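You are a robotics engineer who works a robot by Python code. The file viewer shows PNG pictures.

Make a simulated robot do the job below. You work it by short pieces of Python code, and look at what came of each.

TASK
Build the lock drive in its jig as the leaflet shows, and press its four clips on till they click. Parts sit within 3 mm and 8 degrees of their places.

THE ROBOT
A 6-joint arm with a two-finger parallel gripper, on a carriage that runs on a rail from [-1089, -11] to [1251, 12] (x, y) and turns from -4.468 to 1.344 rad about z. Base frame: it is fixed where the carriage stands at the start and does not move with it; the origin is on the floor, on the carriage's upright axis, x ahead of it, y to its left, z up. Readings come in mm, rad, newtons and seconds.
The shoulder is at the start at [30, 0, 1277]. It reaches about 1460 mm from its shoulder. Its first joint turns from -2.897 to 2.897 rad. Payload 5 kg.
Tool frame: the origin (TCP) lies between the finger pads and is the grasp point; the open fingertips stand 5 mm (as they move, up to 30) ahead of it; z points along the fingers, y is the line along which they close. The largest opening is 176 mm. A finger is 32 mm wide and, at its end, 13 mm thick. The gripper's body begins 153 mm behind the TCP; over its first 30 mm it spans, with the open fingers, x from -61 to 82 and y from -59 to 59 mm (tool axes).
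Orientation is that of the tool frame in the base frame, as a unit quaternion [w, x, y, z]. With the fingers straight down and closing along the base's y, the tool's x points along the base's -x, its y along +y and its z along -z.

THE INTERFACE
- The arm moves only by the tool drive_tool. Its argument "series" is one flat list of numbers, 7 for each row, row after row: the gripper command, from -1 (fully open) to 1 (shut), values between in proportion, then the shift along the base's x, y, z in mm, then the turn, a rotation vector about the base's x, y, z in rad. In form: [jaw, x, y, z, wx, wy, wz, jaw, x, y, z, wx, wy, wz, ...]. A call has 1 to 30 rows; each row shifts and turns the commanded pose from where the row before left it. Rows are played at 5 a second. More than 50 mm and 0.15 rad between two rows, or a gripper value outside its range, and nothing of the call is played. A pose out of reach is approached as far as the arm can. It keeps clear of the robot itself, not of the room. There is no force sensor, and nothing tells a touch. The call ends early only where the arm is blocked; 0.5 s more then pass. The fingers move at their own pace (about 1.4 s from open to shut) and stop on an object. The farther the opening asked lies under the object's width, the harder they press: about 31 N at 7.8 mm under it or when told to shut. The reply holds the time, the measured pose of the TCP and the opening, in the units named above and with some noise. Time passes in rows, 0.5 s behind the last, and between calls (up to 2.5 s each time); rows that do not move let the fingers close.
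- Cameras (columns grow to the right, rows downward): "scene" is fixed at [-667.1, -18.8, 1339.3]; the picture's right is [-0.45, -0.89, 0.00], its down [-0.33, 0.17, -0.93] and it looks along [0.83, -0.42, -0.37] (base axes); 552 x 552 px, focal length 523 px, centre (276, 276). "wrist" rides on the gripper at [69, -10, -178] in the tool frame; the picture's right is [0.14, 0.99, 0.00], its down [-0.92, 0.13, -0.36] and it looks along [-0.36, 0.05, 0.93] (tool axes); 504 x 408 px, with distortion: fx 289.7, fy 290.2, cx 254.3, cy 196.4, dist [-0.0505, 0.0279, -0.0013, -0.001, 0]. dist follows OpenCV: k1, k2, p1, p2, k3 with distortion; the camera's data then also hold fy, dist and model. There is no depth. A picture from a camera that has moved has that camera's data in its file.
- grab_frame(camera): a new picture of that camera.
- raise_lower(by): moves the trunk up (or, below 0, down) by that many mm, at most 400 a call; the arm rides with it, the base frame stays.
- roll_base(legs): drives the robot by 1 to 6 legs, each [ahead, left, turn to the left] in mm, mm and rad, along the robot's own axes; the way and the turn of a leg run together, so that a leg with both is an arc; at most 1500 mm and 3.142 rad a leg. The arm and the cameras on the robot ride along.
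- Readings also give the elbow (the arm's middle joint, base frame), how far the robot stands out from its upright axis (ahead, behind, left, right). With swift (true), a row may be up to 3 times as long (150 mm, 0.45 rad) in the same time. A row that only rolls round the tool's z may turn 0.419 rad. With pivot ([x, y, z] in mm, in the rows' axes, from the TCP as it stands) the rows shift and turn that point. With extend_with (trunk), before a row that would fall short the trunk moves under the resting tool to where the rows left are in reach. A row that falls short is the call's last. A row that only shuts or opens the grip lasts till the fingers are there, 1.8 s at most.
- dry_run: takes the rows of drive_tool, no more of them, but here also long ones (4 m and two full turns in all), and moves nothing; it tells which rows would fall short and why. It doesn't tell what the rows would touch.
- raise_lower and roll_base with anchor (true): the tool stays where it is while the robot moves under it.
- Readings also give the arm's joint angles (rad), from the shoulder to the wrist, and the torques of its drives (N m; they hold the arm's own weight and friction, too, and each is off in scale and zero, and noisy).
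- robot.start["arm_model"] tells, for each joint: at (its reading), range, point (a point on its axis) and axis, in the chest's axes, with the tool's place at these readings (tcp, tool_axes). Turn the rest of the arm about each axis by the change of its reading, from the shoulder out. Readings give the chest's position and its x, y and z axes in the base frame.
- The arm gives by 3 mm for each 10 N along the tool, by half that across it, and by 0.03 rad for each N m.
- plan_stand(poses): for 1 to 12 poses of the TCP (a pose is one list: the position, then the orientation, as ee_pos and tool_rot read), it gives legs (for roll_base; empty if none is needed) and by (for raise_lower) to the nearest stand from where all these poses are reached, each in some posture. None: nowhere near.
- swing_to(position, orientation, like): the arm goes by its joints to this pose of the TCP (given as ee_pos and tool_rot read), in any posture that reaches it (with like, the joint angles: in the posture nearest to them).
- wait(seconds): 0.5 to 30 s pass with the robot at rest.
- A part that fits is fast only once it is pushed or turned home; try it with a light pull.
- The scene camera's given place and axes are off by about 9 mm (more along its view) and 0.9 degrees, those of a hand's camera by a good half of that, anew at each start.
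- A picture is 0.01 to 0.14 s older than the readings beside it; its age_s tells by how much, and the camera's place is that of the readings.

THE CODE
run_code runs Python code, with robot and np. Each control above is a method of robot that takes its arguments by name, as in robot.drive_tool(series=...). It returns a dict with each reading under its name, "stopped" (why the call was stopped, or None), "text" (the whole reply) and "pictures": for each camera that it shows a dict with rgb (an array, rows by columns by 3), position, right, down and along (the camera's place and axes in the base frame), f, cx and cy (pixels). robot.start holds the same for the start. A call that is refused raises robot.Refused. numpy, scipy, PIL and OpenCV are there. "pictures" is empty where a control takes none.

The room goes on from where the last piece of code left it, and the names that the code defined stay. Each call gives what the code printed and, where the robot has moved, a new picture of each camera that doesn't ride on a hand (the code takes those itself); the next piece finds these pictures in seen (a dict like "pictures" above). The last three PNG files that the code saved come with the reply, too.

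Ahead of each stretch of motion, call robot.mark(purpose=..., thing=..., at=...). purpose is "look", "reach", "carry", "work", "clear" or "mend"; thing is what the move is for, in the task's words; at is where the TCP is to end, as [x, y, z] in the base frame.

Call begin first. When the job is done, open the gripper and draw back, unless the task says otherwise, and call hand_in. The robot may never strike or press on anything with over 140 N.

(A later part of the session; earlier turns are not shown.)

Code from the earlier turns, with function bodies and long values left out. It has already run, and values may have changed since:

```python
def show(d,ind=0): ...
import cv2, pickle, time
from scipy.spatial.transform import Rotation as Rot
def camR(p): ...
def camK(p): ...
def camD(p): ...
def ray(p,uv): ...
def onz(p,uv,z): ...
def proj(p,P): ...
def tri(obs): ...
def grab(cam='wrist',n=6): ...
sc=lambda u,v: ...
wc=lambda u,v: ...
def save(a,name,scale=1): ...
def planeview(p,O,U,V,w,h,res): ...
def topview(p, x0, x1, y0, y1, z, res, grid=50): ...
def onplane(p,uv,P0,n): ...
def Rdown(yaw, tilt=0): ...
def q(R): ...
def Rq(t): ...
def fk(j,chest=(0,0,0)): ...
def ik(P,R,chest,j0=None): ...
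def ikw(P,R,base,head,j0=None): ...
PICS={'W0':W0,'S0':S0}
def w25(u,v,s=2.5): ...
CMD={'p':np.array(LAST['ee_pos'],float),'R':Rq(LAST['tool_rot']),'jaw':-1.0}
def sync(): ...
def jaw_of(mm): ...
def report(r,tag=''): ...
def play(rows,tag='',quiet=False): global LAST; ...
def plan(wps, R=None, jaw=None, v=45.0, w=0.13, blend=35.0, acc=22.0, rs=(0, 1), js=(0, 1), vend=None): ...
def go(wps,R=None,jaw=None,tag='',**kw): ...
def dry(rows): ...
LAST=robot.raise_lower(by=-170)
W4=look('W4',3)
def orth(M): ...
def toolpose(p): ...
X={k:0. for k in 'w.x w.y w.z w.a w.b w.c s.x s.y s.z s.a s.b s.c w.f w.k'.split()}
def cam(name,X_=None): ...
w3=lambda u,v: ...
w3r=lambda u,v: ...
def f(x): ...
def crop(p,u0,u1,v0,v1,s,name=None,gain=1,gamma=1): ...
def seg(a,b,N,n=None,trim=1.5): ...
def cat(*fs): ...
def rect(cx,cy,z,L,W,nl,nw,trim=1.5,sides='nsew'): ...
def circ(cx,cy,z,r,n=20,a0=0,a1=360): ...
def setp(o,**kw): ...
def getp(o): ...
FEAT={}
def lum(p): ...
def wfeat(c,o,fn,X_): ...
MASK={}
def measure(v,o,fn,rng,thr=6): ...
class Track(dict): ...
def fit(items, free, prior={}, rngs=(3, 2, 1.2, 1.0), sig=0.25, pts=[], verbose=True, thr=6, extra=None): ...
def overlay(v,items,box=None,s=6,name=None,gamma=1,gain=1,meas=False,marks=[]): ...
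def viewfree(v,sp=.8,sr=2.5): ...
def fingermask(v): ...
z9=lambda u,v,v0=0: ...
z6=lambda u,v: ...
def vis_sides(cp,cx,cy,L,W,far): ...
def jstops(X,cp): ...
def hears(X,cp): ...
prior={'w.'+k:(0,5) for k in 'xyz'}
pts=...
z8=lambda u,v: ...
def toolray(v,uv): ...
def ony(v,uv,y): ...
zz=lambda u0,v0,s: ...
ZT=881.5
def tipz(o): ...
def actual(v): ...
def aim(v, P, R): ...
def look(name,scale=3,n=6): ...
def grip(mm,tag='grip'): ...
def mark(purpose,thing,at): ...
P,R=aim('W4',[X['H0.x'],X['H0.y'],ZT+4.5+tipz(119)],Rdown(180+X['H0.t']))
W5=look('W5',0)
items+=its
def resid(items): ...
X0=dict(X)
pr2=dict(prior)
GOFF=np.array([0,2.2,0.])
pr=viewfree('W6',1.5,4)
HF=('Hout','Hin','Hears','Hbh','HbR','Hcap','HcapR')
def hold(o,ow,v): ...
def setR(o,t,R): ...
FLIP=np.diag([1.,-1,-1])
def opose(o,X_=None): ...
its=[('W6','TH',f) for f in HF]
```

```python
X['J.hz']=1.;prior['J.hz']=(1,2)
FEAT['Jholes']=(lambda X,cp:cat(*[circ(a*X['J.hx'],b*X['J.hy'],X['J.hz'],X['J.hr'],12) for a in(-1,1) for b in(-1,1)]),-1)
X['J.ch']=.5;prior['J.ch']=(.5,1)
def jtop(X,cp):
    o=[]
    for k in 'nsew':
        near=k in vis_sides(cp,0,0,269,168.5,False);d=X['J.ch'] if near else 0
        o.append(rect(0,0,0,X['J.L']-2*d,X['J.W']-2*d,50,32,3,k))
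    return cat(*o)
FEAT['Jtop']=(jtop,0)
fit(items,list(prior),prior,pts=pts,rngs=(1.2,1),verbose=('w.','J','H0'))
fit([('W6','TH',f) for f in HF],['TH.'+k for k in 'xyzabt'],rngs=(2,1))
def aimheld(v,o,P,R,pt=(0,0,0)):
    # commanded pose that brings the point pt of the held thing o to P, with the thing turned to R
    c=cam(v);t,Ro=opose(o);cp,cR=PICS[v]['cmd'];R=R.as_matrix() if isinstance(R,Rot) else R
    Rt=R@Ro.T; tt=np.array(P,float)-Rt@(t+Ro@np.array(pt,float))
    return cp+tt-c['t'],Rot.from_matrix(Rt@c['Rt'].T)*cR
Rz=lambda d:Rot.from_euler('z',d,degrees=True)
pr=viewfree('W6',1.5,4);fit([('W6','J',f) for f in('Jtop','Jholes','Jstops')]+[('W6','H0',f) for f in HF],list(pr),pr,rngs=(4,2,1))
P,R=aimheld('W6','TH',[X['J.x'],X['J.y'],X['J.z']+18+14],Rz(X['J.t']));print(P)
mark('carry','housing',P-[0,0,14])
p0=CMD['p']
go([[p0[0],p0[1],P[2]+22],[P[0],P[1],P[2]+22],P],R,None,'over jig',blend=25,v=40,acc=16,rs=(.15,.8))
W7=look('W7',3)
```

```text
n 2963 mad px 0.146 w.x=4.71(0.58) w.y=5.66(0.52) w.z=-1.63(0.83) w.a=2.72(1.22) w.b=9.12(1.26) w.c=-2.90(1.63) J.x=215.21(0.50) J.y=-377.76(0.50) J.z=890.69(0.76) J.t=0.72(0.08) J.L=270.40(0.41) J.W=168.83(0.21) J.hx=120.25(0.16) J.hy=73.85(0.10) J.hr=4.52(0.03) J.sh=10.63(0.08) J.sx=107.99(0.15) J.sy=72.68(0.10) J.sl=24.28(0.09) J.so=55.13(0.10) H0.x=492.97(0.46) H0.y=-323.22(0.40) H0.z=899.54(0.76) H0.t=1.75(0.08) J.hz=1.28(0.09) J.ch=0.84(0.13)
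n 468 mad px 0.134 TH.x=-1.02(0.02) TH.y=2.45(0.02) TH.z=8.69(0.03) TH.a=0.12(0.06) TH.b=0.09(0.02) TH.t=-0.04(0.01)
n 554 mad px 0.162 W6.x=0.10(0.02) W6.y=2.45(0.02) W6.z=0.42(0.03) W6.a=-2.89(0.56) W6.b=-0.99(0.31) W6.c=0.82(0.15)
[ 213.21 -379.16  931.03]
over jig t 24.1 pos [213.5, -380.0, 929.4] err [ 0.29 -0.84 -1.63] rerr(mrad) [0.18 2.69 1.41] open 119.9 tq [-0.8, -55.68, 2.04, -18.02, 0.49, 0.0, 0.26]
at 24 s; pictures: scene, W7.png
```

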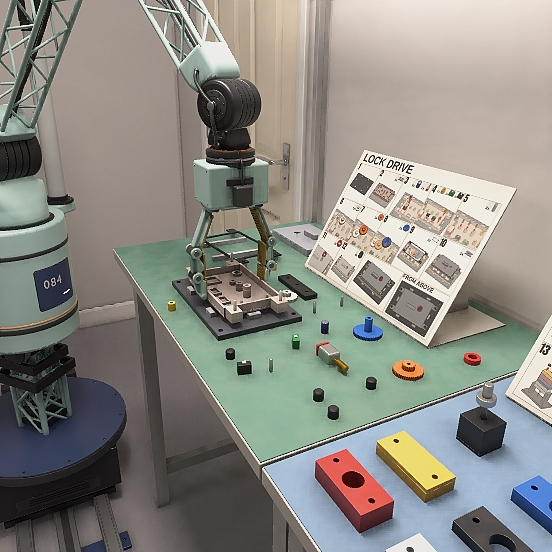

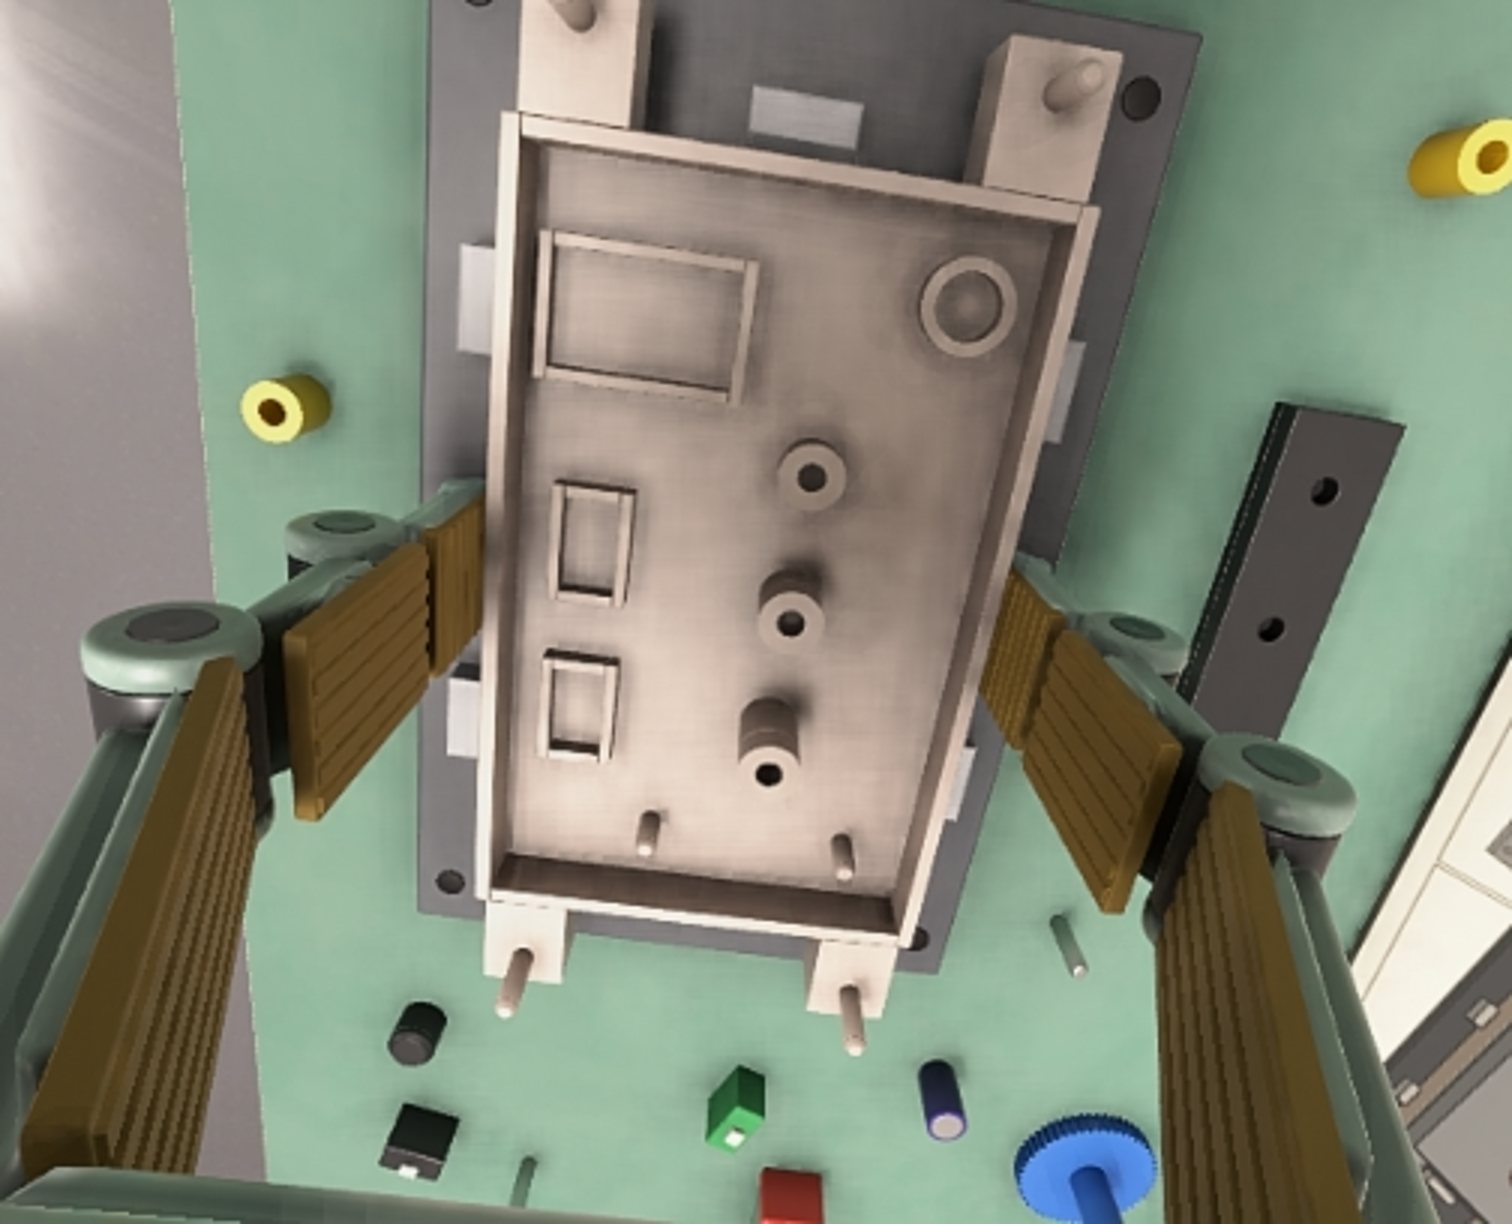

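```python
_measure=measure
def measure(v,o,fn,rng,thr=6):
    ok,e,n,w=_measure(v,o,fn,rng,thr)
    if (v,o) in MASK:
        m=MASK[(v,o)];h,wd=m.shape
        ok=ok&~m[np.clip(e[:,1].round().astype(int),0,h-1),np.clip(e[:,0].round().astype(int),0,wd-1)]
    return ok,e,n,w
def wpose(v,o):
    t,R=opose(o)
    if o.startswith('T'): c=cam(v);t=c['t']+c['Rt']@t;R=c['Rt']@R
    return t,R
def boxmask(v,o,boxes,grow=2):
    t,R=wpose(v,o);c=cam(v);m=np.zeros(PICS[v]['img'].shape[:2],np.uint8)
    for x0,x1,y0,y1,z0,z1 in boxes:
        P=np.array([[x,y,z] for x in(x0,x1) for y in(y0,y1) for z in(z0,z1)])@R.T+t
        cv2.fillConvexPoly(m,cv2.convexHull(np.clip(proj(c,P),-2000,2000).round().astype(np.int32)),1)
    return cv2.dilate(m,np.ones((2*grow+1,)*2))>0
HBOX=[(-95,95,-60,60,-18,0)]+[(min(a*95,a*122),max(a*95,a*122),min(b*35,b*57),max(b*35,b*57),-18,0) for a in(-1,1) for b in(-1,1)]+[(a*112-3,a*112+3,b*46-3,b*46+3,0,22) for a in(-1,1) for b in(-1,1)]
def rel(v,o,ref):
    t,R=wpose(v,o);t0,R0_=opose(ref);return R0_.T@(t-t0),np.degrees(Rot.from_matrix(R0_.T@R).as_rotvec())
fit([('W7','TH',f) for f in HF],['TH.'+k for k in 'xyzabt'],rngs=(2,1))
MASK[('W7','J')]=boxmask('W7','TH',HBOX)
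pr=viewfree('W7',1.5,4);its=[('W7','J',f) for f in('Jtop','Jholes','Jstops')]+[('W7','B',f) for f in('Bholes','Btop')]
fit(its,list(pr),pr,rngs=(5,3,2,1,1));resid(its)
print(rel('W7','TH','J'))
overlay('W7',its,box=(0,504,0,408),s=3,name='o1.png');
```

```text
n 455 mad px 0.138 TH.x=-1.04(0.02) TH.y=2.45(0.02) TH.z=8.72(0.03) TH.a=0.15(0.06) TH.b=0.06(0.02) TH.t=-0.04(0.01)
n 222 mad px 0.269 W7.x=0.39(0.05) W7.y=-0.17(0.05) W7.z=0.69(0.04) W7.a=3.46(0.53) W7.b=-0.69(0.54) W7.c=1.79(0.25)
W7 J Jtop 97 / 164 0.09 0.43 | W7 J Jholes 27 / 48 0.02 0.31 | W7 J Jstops 59 / 84 -0.10 0.31 | W7 B Bholes 20 / 30 0.24 0.36 | W7 B Btop 19 / 31 -0.01 0.08 | 
(array([-1.45, -1.79, 31.96]), array([0.53, 0.04, 0.39]))
at 24 s; pictures: o1.png
```

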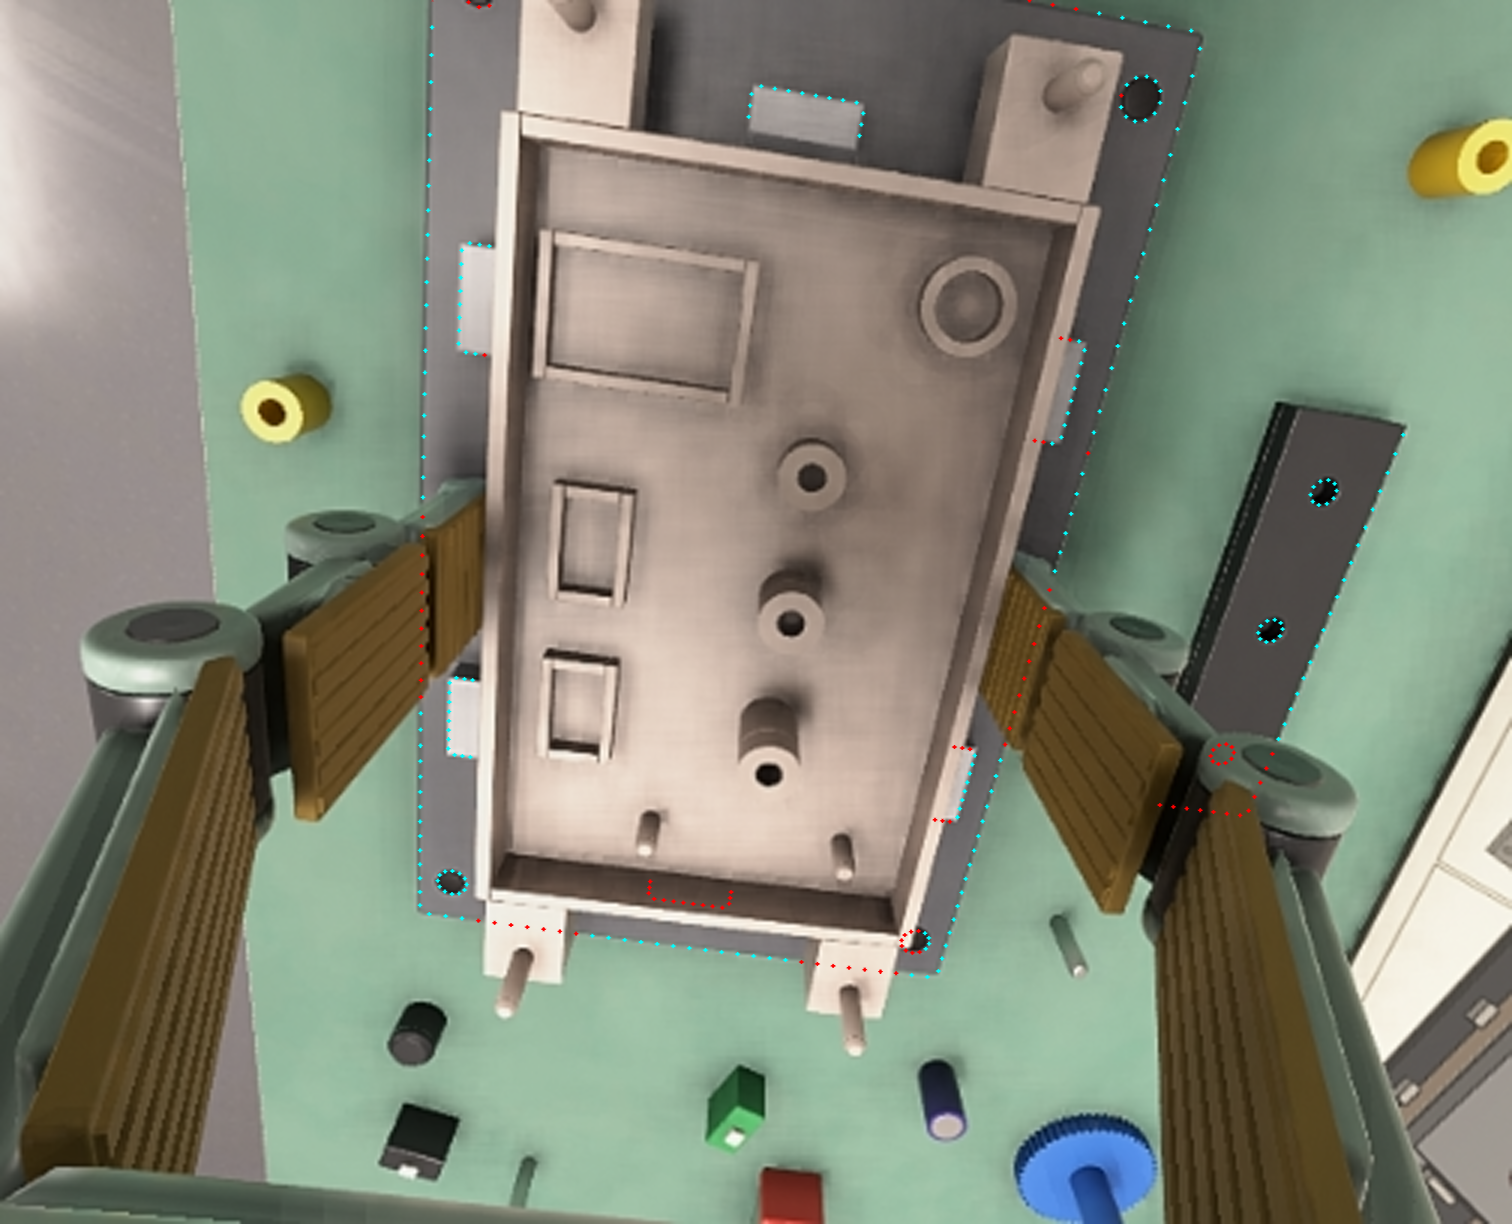

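```python
items+=its;prior.update(viewfree('W7'))
fit(items,list(prior),prior,pts=pts,rngs=(1.2,1),verbose=('w.','J','H0','W7'))
fit([('W7','TH',f) for f in HF],['TH.'+k for k in 'xyzabt'],rngs=(2,1))
print(rel('W7','TH','J'))
P,R=aimheld('W7','TH',[X['J.x'],X['J.y'],X['J.z']+18-0.3],Rz(X['J.t']));print(P,P-CMD['p'])
go([[P[0],P[1],P[2]+10],P],R,None,'seat',blend=4,v=4,acc=4,w=.01,rs=(0,.35))
W8=look('W8',0)
fit([('W8','TH',f) for f in HF],['TH.'+k for k in 'xyzabt'],rngs=(2,1))
MASK[('W8','J')]=boxmask('W8','TH',HBOX)
pr=viewfree('W8',1.5,4);its=[('W8','J',f) for f in('Jtop','Jholes','Jstops')]+[('W8','B',f) for f in('Bholes','Btop')]
fit(its,list(pr),pr,rngs=(5,3,2,1,1));resid(its)
print(rel('W8','TH','J'))
overlay('W8',its,box=(0,504,0,408),s=3,name='o1.png');
```

```text
n 3185 mad px 0.149 w.x=4.61(0.54) w.y=5.64(0.49) w.z=-1.78(0.81) w.a=2.90(1.11) w.b=9.68(1.12) w.c=-3.17(1.56) J.x=215.16(0.47) J.y=-377.63(0.47) J.z=890.51(0.76) J.t=0.68(0.08) J.L=270.42(0.36) J.W=169.23(0.21) J.hx=120.27(0.15) J.hy=73.94(0.09) J.hr=4.53(0.03) J.sh=10.69(0.08) J.sx=107.93(0.14) J.sy=72.78(0.09) J.sl=24.07(0.07) J.so=55.17(0.08) H0.x=492.96(0.44) H0.y=-323.21(0.39) H0.z=899.46(0.76) H0.t=1.75(0.08) J.hz=1.35(0.08) J.ch=0.87(0.11) W7.x=0.24(0.39) W7.y=-0.06(0.41) W7.z=0.66(0.36) W7.a=2.70(1.17) W7.b=-1.66(1.19) W7.c=1.38(1.03)
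n 455 mad px 0.139 TH.x=-1.02(0.02) TH.y=2.42(0.02) TH.z=8.61(0.03) TH.a=0.17(0.06) TH.b=0.04(0.02) TH.t=-0.02(0.01)
(array([-1.52, -1.79, 32.22]), array([ 0.5 , -0.03,  0.42]))
[ 214.73 -377.28  916.49] [  1.52   1.88 -14.55]
seat t 25.4 pos [215.4, -378.3, 918.5] err [ 0.67 -1.02  2.01] rerr(mrad) [ 5.    0.24 -1.34] open 119.9 tq [1.6, -49.29, 2.05, -14.26, 1.37, -0.18, -0.57] 
n 463 mad px 0.140 TH.x=-1.06(0.02) TH.y=2.43(0.02) TH.z=8.52(0.03) TH.a=0.25(0.06) TH.b=-0.14(0.02) TH.t=-0.02(0.01)
n 254 mad px 0.309 W8.x=-0.46(0.04) W8.y=1.33(0.04) W8.z=-0.59(0.04) W8.a=0.95(0.47) W8.b=3.10(0.46) W8.c=1.87(0.23)
W8 J Jtop 98 / 164 0.21 0.34 | W8 J Jholes 36 / 48 0.04 0.35 | W8 J Jstops 78 / 84 -0.14 0.22 | W8 B Bholes 21 / 30 0.16 0.26 | W8 B Btop 21 / 31 0.11 0.28 | 
(array([ 0.06, -0.29, 20.77]), array([ 0.08,  0.17, -0.11]))
at 25 s; pictures: scene, o1.png
```

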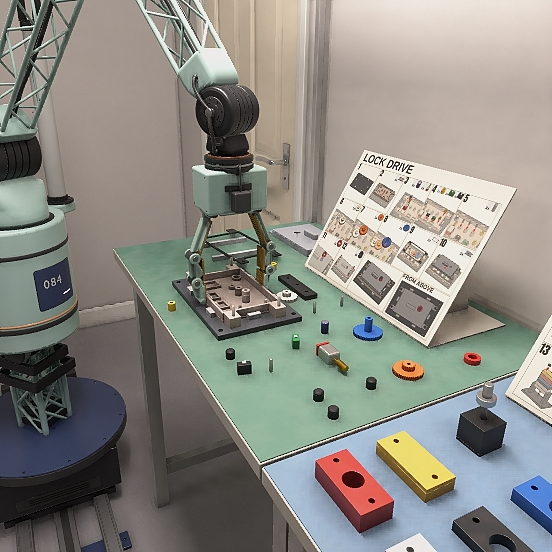

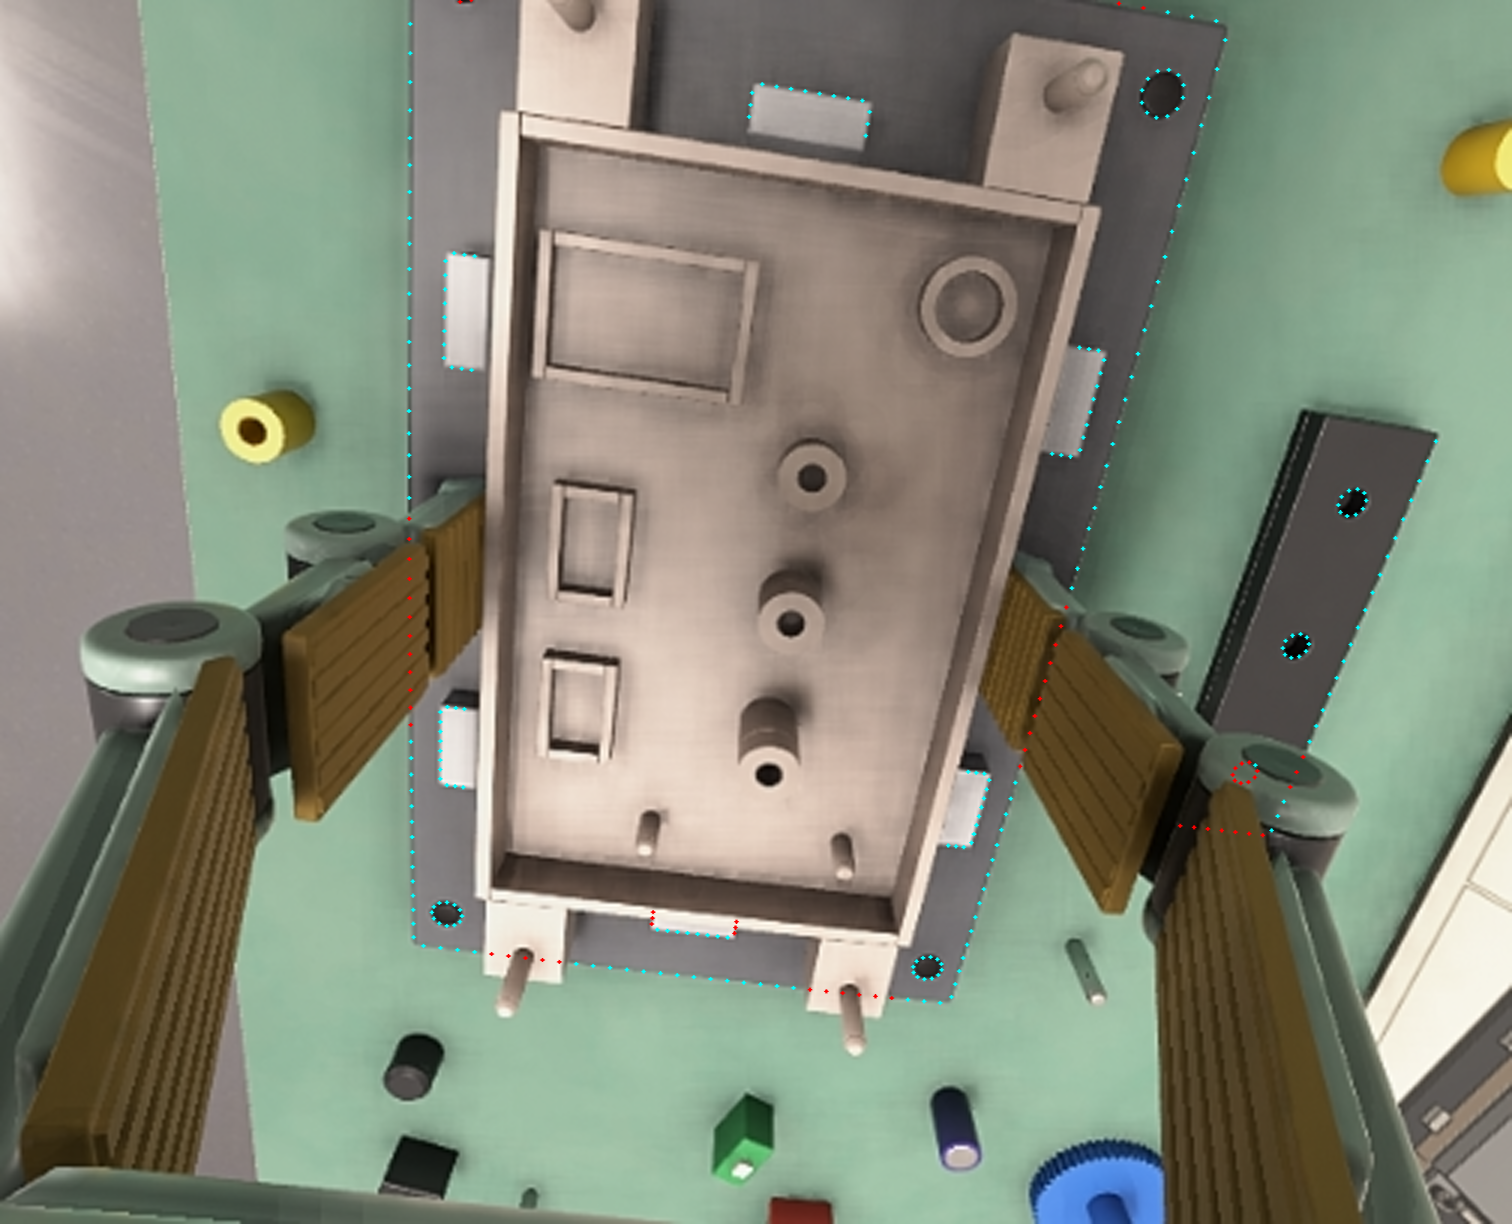

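```python
items+=its;prior.update(viewfree('W8'))
def zoomP(v,P,hw=22,s=9,gamma=1,gain=1,its=[],marks=[]):
    uv=proj(cam(v),P)[0];h,w=PICS[v]['img'].shape[:2]
    u0=int(np.clip(round(uv[0])-hw,0,w-2*hw));v0=int(np.clip(round(uv[1])-hw,0,h-2*hw))
    a=overlay(v,its,(u0,u0+2*hw,v0,v0+2*hw),s,gamma=gamma,gain=gain,marks=marks)
    cv2.putText(a,'%s %d,%d'%(v,u0,v0),(3,14),0,.45,(255,255,255),1);return a
def sheet(tiles,name,nc=4):
    tiles=list(tiles)
    while len(tiles)%nc: tiles.append(np.zeros_like(tiles[0]))
    save(np.concatenate([np.concatenate(tiles[i:i+nc],1) for i in range(0,len(tiles),nc)],0),name)
sheet([zoomP(v,P,18,10) for P in([28,-479,890],[12,-410,890],[-45,-440,890],[104,-500,890]) for v in('W1','W2','W7','S0')],'c1.png')
```

```text
at 25 s; pictures: c1.png
```

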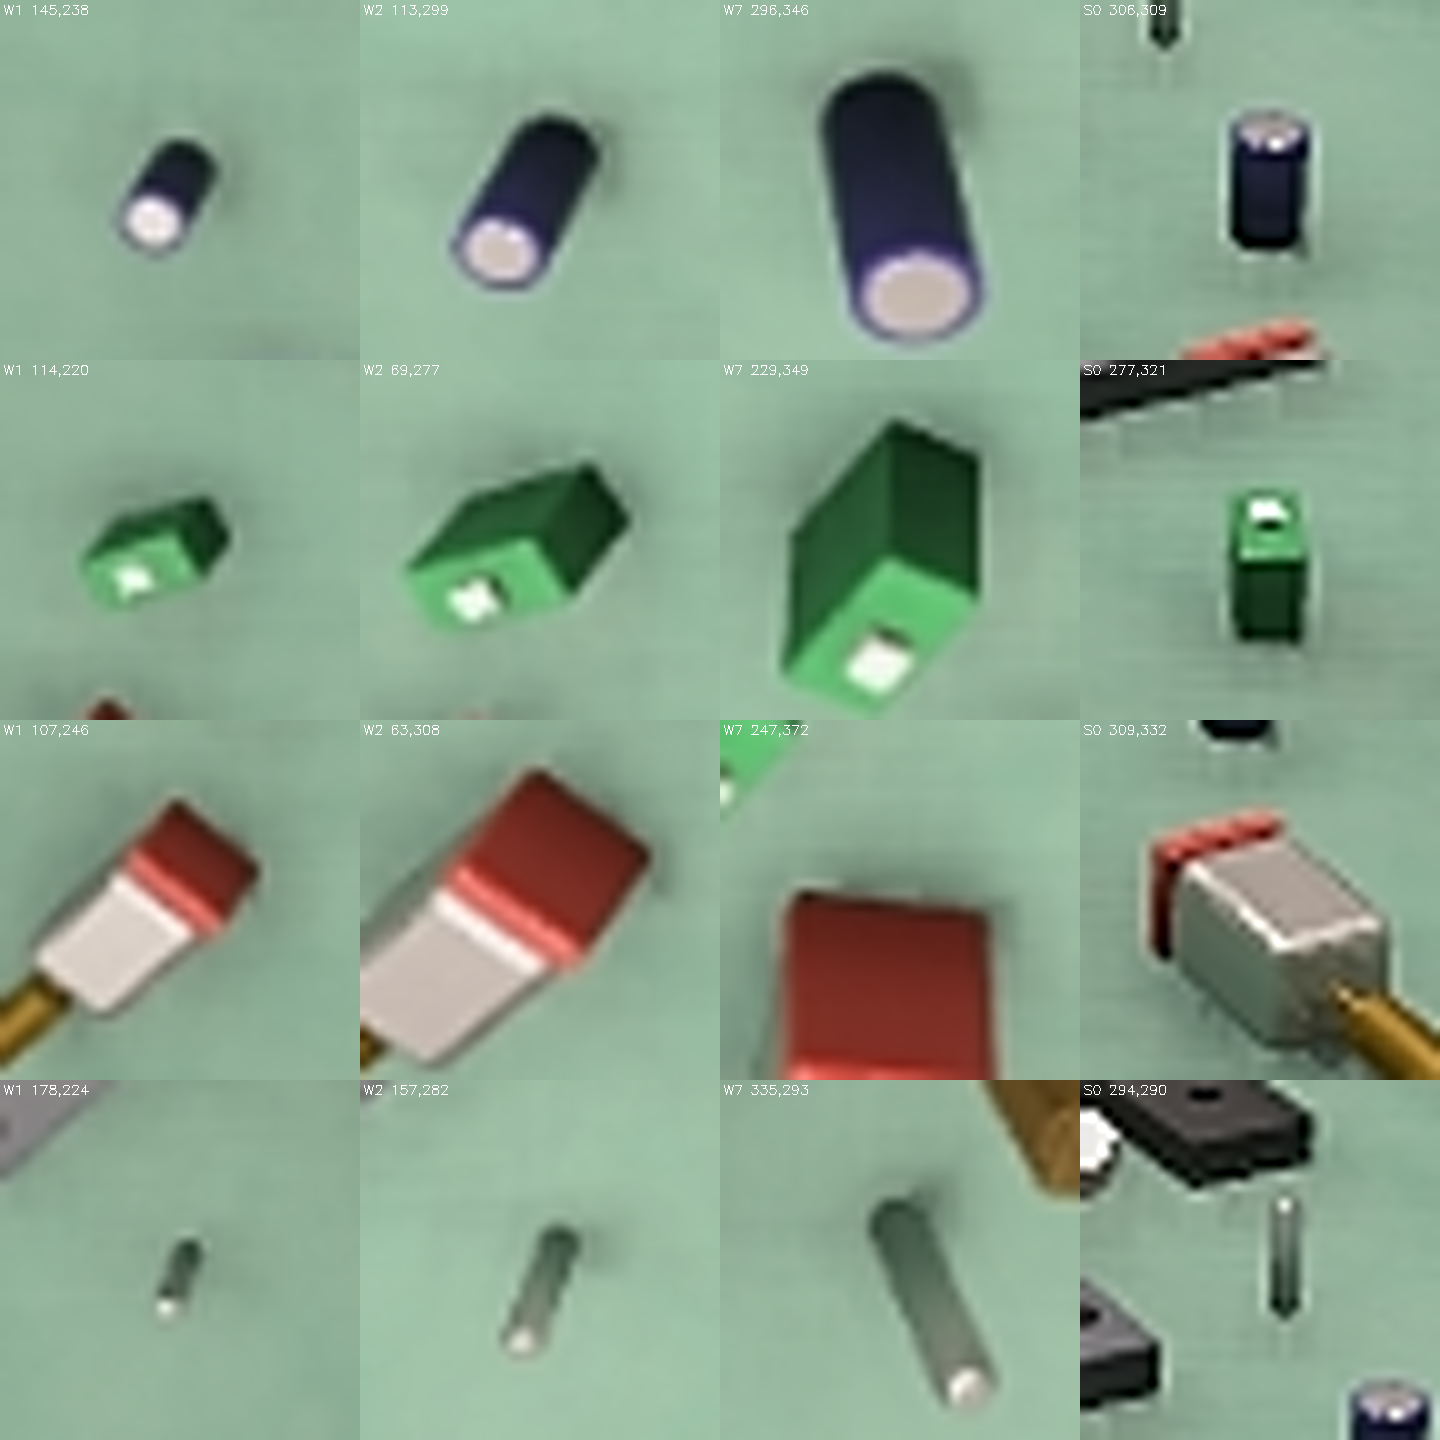

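```python
def sil(cp,r,z0,z1,n=8,cx=0,cy=0):
    d=np.hypot(cp[0]-cx,cp[1]-cy);ph=np.arctan2(cp[1]-cy,cp[0]-cx);da=np.arccos(min(r/d,1));o=[]
    for s_ in(-1,1):
        N=np.array([np.cos(ph+s_*da),np.sin(ph+s_*da),0]);o.append(seg(r*N+[cx,cy,z0],r*N+[cx,cy,z1],N,n,0))
    return cat(*o)
def arc(cp,r,z,front,half=70,n=9,cx=0,cy=0):
    ph=np.degrees(np.arctan2(cp[1]-cy,cp[0]-cx))+(0 if front else 180);return circ(cx,cy,z,r,n,ph-half,ph+half)
def mkcyl(k,pol=-1,toppol=0,ch=0.):
    FEAT[k+'sil']=(lambda X,cp:sil(cp,X[k+'.r'],1+ch,X[k+'.h']-1-ch),pol)
    FEAT[k+'bot']=(lambda X,cp:arc(cp,X[k+'.r'],ch,True),pol)
    FEAT[k+'back']=(lambda X,cp:arc(cp,X[k+'.r'],X[k+'.h']-ch,False),toppol)
    FEAT[k+'top']=(lambda X,cp:circ(0,0,X[k+'.h'],X[k+'.rt'],18),1)
    FEAT[k+'hole']=(lambda X,cp:circ(0,0,X[k+'.h'],X[k+'.ri'],14),-1)
def boxedges(cp,L,W,z0,z1,cx=0,cy=0,top=True,bot=True,vert=True,n=7,trim=1.2):
    near=vis_sides(cp,cx,cy,L,W,False);o=[]
    if top: o.append(rect(cx,cy,z1,L,W,n,n,trim))
    for k in 'nsew':
        if bot:
            e=rect(cx,cy,z0,L,W,n,n,trim,k)
            o.append(e if k in near else (e[0]+[0,0,-1e5],e[1],e[2]))
    if vert:
        for a,ka in((1,'e'),(-1,'w')):
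            for b,kb in((1,'n'),(-1,'s')):
                e=seg([cx+a*L/2,cy+b*W/2,z0],[cx+a*L/2,cy+b*W/2,z1],[a*.7,b*.7,0],n,trim)
                o.append(e if (ka in near)!=(kb in near) else (e[0]+[0,0,1e5],e[1],e[2]))
    return cat(*o)
zt=lambda u0,v0,i,j:(lambda u,v:np.array((u0+(u-360*i+.5)/10-.5,v0+(v-360*j+.5)/10-.5)))
print(tri([(cam('W1'),zt(145,238,0,0)(153,222)),(cam('W2'),zt(113,299,1,0)(501,250)),(cam('W7'),zt(296,346,2,0)(916,293)),(cam('S0'),zt(306,309,3,0)(1270,131))]))
setp('C',r=7,h=22,rt=5.7);setp('C0',x=27,y=-478,z=880);mkcyl('C')
it=[(v,'C0',f) for v in('W1','W2','W7','W8','S0') for f in('Csil','Cbot','Cback','Ctop')]
fit(it,['C0.x','C0.y','C0.z','C.r','C.h','C.rt'])
setp('Y',r=7,h=16,rt=7,ri=3);mkcyl('Y',0,0)
setp('Y1',x=236.5,y=-258,z=880);setp('Y2',x=338,y=-530,z=880)
it2=[(v,o,f) for o in('Y1','Y2') for v in('W1','W2','W4','W7','W8','S0') for f in('Ysil','Ybot','Ytop','Yhole')]
fit(it2,[o+'.'+k for o in('Y1','Y2') for k in 'xyz']+['Y.r','Y.h','Y.rt','Y.ri'])
setp('N',r=2.8,h=24,rt=1.8);mkcyl('N',ch=1.)
P,e=tri([(cam('W1'),zt(178,224,0,3)(168,1307)),(cam('W2'),zt(157,282,1,3)(521,1341)),(cam('W7'),zt(335,293,2,3)(968,1387)),(cam('S0'),zt(294,290,3,3)(1284,1202))]);print(P,e)
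setp('N1',x=P[0],y=P[1],z=880)
it3=[(v,'N1',f) for v in('W1','W2','W7','W8','S0') for f in('Nsil','Nbot','Ntop')]
fit(it3,['N1.x','N1.y','N1.z','N.r','N.h','N.rt'],rngs=(2,1.5,1))
sheet([zoomP(v,opose(o)[0]+[0,0,10],18,10,its=i) for o,i in(('C0',it),('Y1',it2),('N1',it3)) for v in('W2','W7','W8','S0')],'c1.png')
for uv in[(890,558),(978,600),(782,672),(868,716)]: print('green',onz(cam('W7'),zt(229,349,2,1)(*uv),898))
for uv in[(897,420),(978,457),(790,537)]: print('green b',onz(cam('W7'),zt(229,349,2,1)(*uv),880))
```

```text
(array([  25.93, -478.69,  901.04]), [array([ 0.2, -0.1]), array([0.1, 0. ]), array([-0.4,  0.5]), array([0., 0.])])
n 243 mad px 0.365 C0.x=26.04(0.08) C0.y=-478.91(0.04) C0.z=880.67(0.11) C.r=6.77(0.04) C.h=20.19(0.12) C.rt=5.21(0.05)
n 562 mad px 0.215 Y1.x=234.45(0.03) Y1.y=-257.12(0.04) Y1.z=879.57(0.10) Y2.x=337.67(0.03) Y2.y=-531.06(0.07) Y2.z=879.15(0.13) Y.r=7.37(0.03) Y.h=15.99(0.09) Y.rt=7.49(0.03) Y.ri=3.15(0.03)
[ 101.93 -501.78  903.07] [array([ 0.1, -0. ]), array([ 0.1, -0. ]), array([-0.4,  0.2]), array([ 0.1, -0. ])]
n 211 mad px 0.279 N1.x=101.72(0.07) N1.y=-502.21(0.05) N1.z=880.17(0.13) N.r=2.94(0.04) N.h=22.35(0.12) N.rt=1.50(0.05)
green [  20.38 -407.33  898.  ]
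green [  15.84 -417.28  898.  ]
green [   1.61 -398.7   898.  ]
green [  -3.49 -408.64  898.  ]
green b [  18.93 -407.67  880.  ]
green b [  14.91 -417.29  880.  ]
green b [  -0.89 -398.67  880.  ]
at 25 s; pictures: c1.png
```

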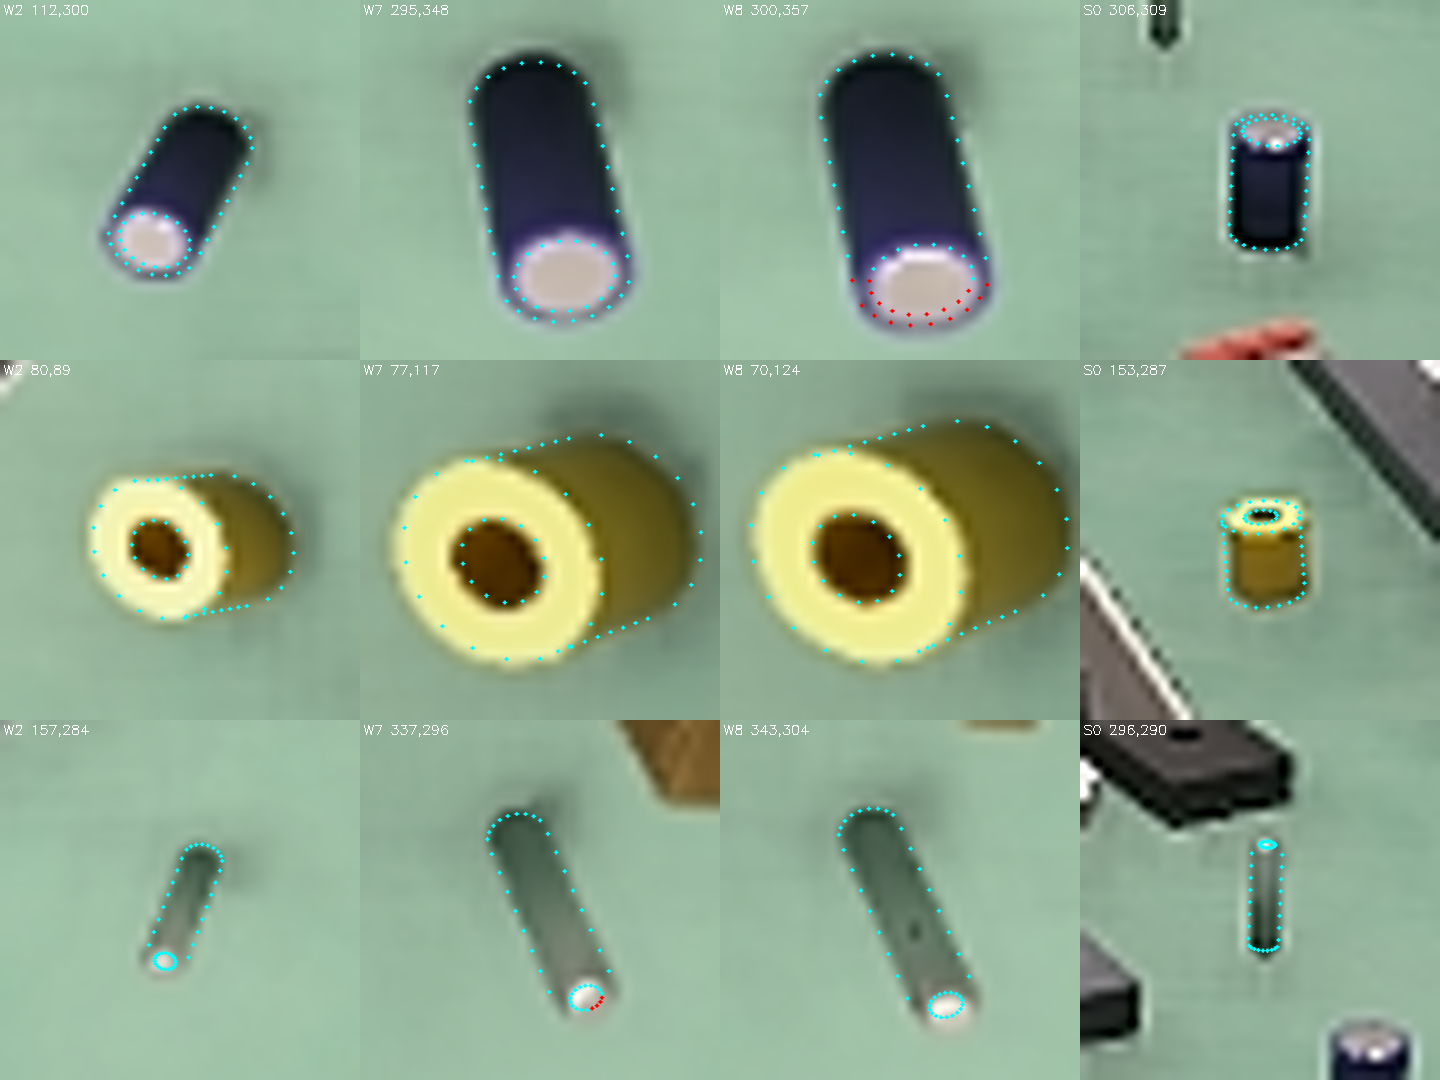

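```python
ZT=879.4
t,R=opose('H0');c5=cam('W5');a=zz(160,30,9);b=zz(145,180,8)
loc=lambda P:R.T@(P-t)
for n,uv in dict(m1=a(218,468),m2=a(798,553),m3=a(756,917),m4=a(197,843),k1=a(252,1235),k2=a(420,1256),k3=b(468,170),k4=b(328,150),g1=b(313,356),g2=b(452,372),g3=b(434,592),g4=b(298,576)).items(): print(n,loc(onz(c5,uv,t[2]-12)))
print('floor',loc(onplane(c5,b(700,915),t+R@[-91,0,0],R[:,0])))
```

```text
m1 [ 71.86  50.93 -12.  ]
m2 [ 72.07   9.4  -12.  ]
m3 [ 46.13   8.96 -12.  ]
m4 [ 45.56  50.76 -12.  ]
k1 [ 16.22  44.68 -12.  ]
k2 [ 16.43  31.52 -12.  ]
k3 [ -7.79  31.72 -12.  ]
k4 [ -7.71  44.58 -12.  ]
g1 [-28.81  44.72 -12.  ]
g2 [-28.54  31.53 -12.  ]
g3 [-52.9   31.39 -12.  ]
g4 [-53.09  44.82 -12.  ]
floor [-91.     0.72 -15.64]
at 25 s; pictures: none, as the robot has not moved
```

```python
setp('H',mx=58.9,my=30,mL=26.2,mW=41.7,mz=-12,kx=4.3,gx=-40.8,sy=38.1,sL=24.1,sW=13.2,sz=-12,sw=2.5,fz=-16,qx=-74,q1=16,q2=-38,qr=2.7,qh=-4,pr=3,ph=20,px=112,py=46)
FEAT['Hseat']=(lambda X,cp:cat(rect(X['H.mx'],X['H.my'],X['H.mz'],X['H.mL'],X['H.mW'],9,14,2),rect(X['H.kx'],X['H.sy'],X['H.sz'],X['H.sL'],X['H.sW'],9,5,2),rect(X['H.gx'],X['H.sy'],X['H.sz'],X['H.sL'],X['H.sW'],9,5,2)),-1)
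def hseato(X,cp):
    w=2*X['H.sw']
    return cat(rect(X['H.mx'],X['H.my'],X['H.mz'],X['H.mL']+w,X['H.mW']+w,9,14,2),rect(X['H.kx'],X['H.sy'],X['H.sz'],X['H.sL']+w,X['H.sW']+w,9,5,2),rect(X['H.gx'],X['H.sy'],X['H.sz'],X['H.sL']+w,X['H.sW']+w,9,5,2))
FEAT['HseatO']=(hseato,1)
def hfloor(X,cp):
    L=X['H.L']-2*X['H.w'];W=X['H.W']-2*X['H.w'];o=[]
    for k,d in(('n',W/2-cp[1]),('s',cp[1]+W/2),('e',L/2-cp[0]),('w',cp[0]+L/2)):
        e=rect(0,0,X['H.fz'],L,W,24,16,5,k);o.append(e if d>30 else (e[0]+[0,0,1e5],e[1],e[2]))
    return cat(*o)
FEAT['Hfloor']=(hfloor,1)
FEAT['Hq']=(lambda X,cp:cat(*[cat(sil(cp,X['H.qr'],X['H.fz']+1,X['H.qh']-3.5,5,X['H.qx'],X[k]),arc(cp,X['H.qr'],X['H.fz'],True,70,5,X['H.qx'],X[k])) for k in('H.q1','H.q2')]),-1)
FEAT['Hp']=(lambda X,cp:cat(*[cat(sil(cp,X['H.pr'],1,X['H.ph']-4,8,a*X['H.px'],b*X['H.py']),arc(cp,X['H.pr'],0,True,70,5,a*X['H.px'],b*X['H.py'])) for a in(-1,1) for b in(-1,1)]),-1)
FEAT['Hptop']=(lambda X,cp:cat(*[circ(a*X['H.px'],b*X['H.py'],X['H.ph'],1.6,8) for a in(-1,1) for b in(-1,1)]),1)
FEAT['Hqtop']=(lambda X,cp:cat(*[circ(X['H.qx'],X[k],X['H.qh'],1.6,8) for k in('H.q1','H.q2')]),1)
HF2=('Hseat','HseatO','Hfloor','Hq','Hp','Hptop','Hqtop')
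new=[(v,'H0',f) for v in('W1','W2','W4','W5') for f in HF2]+[('W0','H0',f) for f in('Hp','Hptop','Hfloor')]+[('W7','TH',f) for f in HF2]
fit([('W7','TH',f) for f in HF],['TH.'+k for k in 'xyzabt'],rngs=(2,1),verbose=False)
nk=['H.'+k for k in 'mx my mL mW mz kx gx sy sL sW sz sw fz qx q1 q2 qr qh pr ph px py'.split()]
fit(new,nk,{k:(X[k],2) for k in nk},rngs=(2,1.5,1,1),thr=4)
overlay('W5',new,s=4.5,name='o1.png');
setp('G',L=22,W=11,h=19,bl=5,bh=2.5);setp('G0',x=7.7,y=-408,z=ZT,t=-25)
FEAT['Gbox']=(lambda X,cp:boxedges(cp,X['G.L'],X['G.W'],0,X['G.h']),0)
FEAT['Gbut']=(lambda X,cp:rect(0,0,X['G.h']+X['G.bh'],X['G.bl'],X['G.bl'],3,3,1),1)
itg=[(v,'G0',f) for v in('W1','W2','W7','S0') for f in('Gbox','Gbut')]
fit(itg,['G0.x','G0.y','G0.t','G.L','G.W','G.h','G.bl','G.bh'],rngs=(2,1.5,1,1))
print([onz(cam('W7'),w3(*uv),ZT) for uv in[(404,1104),(459,1117)]],[onz(cam('W7'),w3(*uv),ZT+19) for uv in[(380,1166),(437,1179),(391,1143),(446,1155)]])
sheet([zoomP(v,opose('G0')[0]+[0,0,10],18,10,its=itg) for v in('W1','W2','W7','S0')]+[zoomP(v,[-8,-290,890],18,10,gamma=.6) for v in('W7','S0')]+[zoomP(v,[-55,-437,890],36,5) for v in('W2','S0')],'c1.png')
```

```text
n 1519 mad px 0.208 H.mx=58.91(0.05) H.my=29.97(0.08) H.mL=26.00(0.09) H.mW=42.07(0.14) H.mz=-10.08(0.63) H.kx=5.14(0.05) H.gx=-39.75(0.06) H.sy=37.89(0.03) H.sL=23.92(0.05) H.sW=13.98(0.04) H.sz=-9.87(0.13) H.sw=2.31(0.02) H.fz=-15.53(0.04) H.qx=-73.94(0.04) H.q1=15.97(0.03) H.q2=-37.93(0.03) H.qr=2.94(0.02) H.qh=-1.88(0.09) H.pr=2.89(0.02) H.ph=20.03(0.06) H.px=112.80(0.02) H.py=45.91(0.02)
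n 285 mad px 0.281 G0.x=6.08(0.07) G0.y=-408.03(0.04) G0.t=-24.21(0.34) G.L=20.80(0.15) G.W=11.37(0.09) G.h=16.84(0.08) G.bl=5.61(0.14) G.bh=3.51(0.11)
[array([ -24.64, -286.41,  879.4 ]), array([ -27.75, -307.2 ,  879.4 ])] [array([ -32.29, -285.3 ,  898.4 ]), array([ -35.39, -305.8 ,  898.4 ]), array([ -19.51, -289.19,  898.4 ]), array([ -22.08, -308.7 ,  898.4 ])]
at 25 s; pictures: o1.png, c1.png
```

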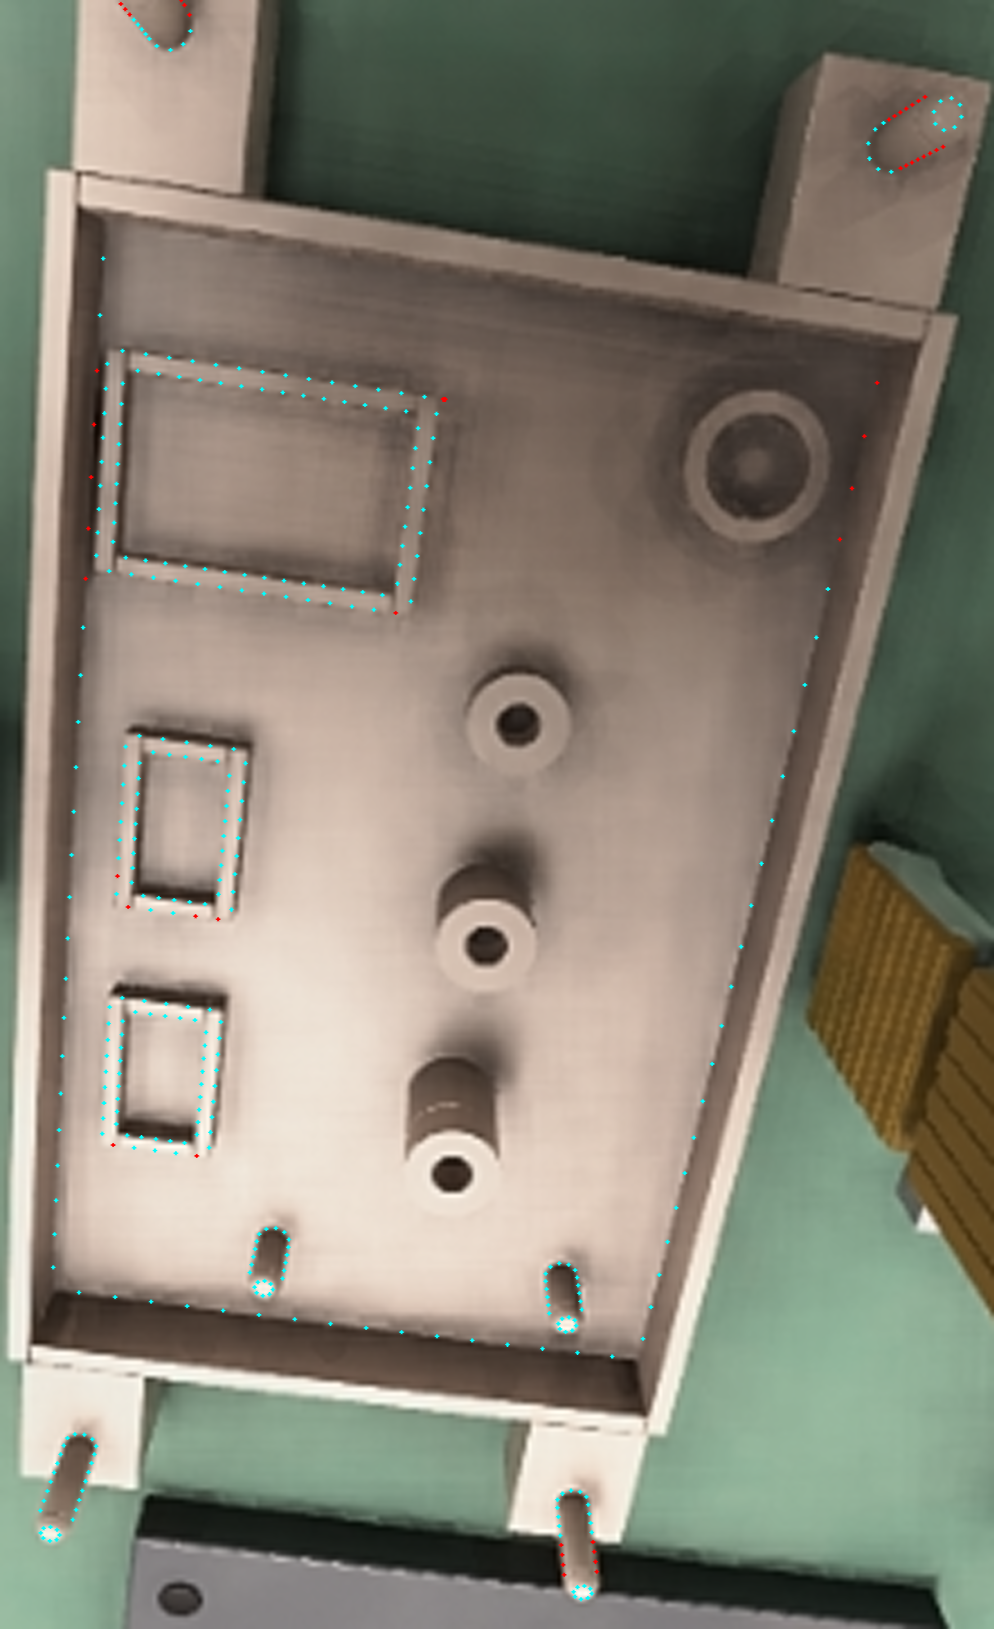

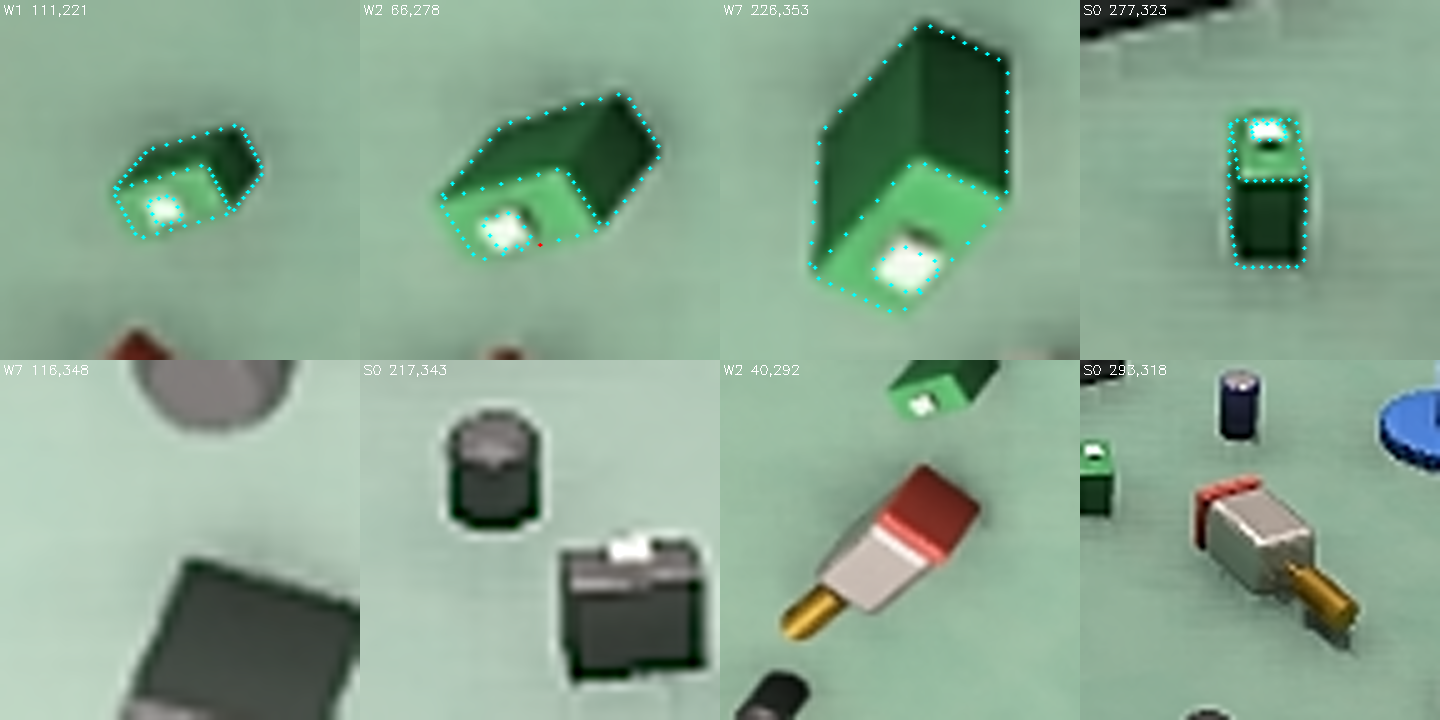

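```python
fit([('W8','TH',f) for f in HF],['TH.'+k for k in 'xyzabt'],rngs=(2,1),verbose=False)
t,R=wpose('W8','TH');setR('H1',t,R);X['H1.a']=X['H1.b']=0;print(getp('H1'))
mark('clear','housing',CMD['p']+[0,0,50])
play([[jaw_of(134),0,0,2.5,0,0,0]],'release')
Pc=np.array([X['C0.x'],X['C0.y'],ZT+14+tipz(14)])
Pp=Pc+[0,0,40]-Rdown(180).apply(GOFF)
mark('reach','capacitor',Pc)
p0=CMD['p']
go([[p0[0],p0[1],985],[Pp[0],Pp[1],985],Pp],Rdown(180),jaw_of(34),'above cap',blend=30,js=(.2,.85))
W9=look('W9',3)
```

```text
{'x': np.float64(215.22), 'y': np.float64(-377.92), 'z': np.float64(911.29), 't': np.float64(0.57), 'a': 0, 'b': 0}
release t 26.0 pos [216.0, -376.0, 919.3] err [1.27 1.28 0.31] rerr(mrad) [-2.98 -3.8   0.67] open 134.5 tq [-0.55, -55.09, 2.01, -16.96, 0.5, 0.08, 0.23] 
above cap t 28.3 pos [27.2, -476.3, 960.6] err [ 1.16  0.41 -1.71] rerr(mrad) [-2. -4.  4.] open 33.5 tq [-0.63, -69.16, 1.95, -22.28, 0.53, 0.19, 0.27]
at 28 s; pictures: scene, W9.png
```

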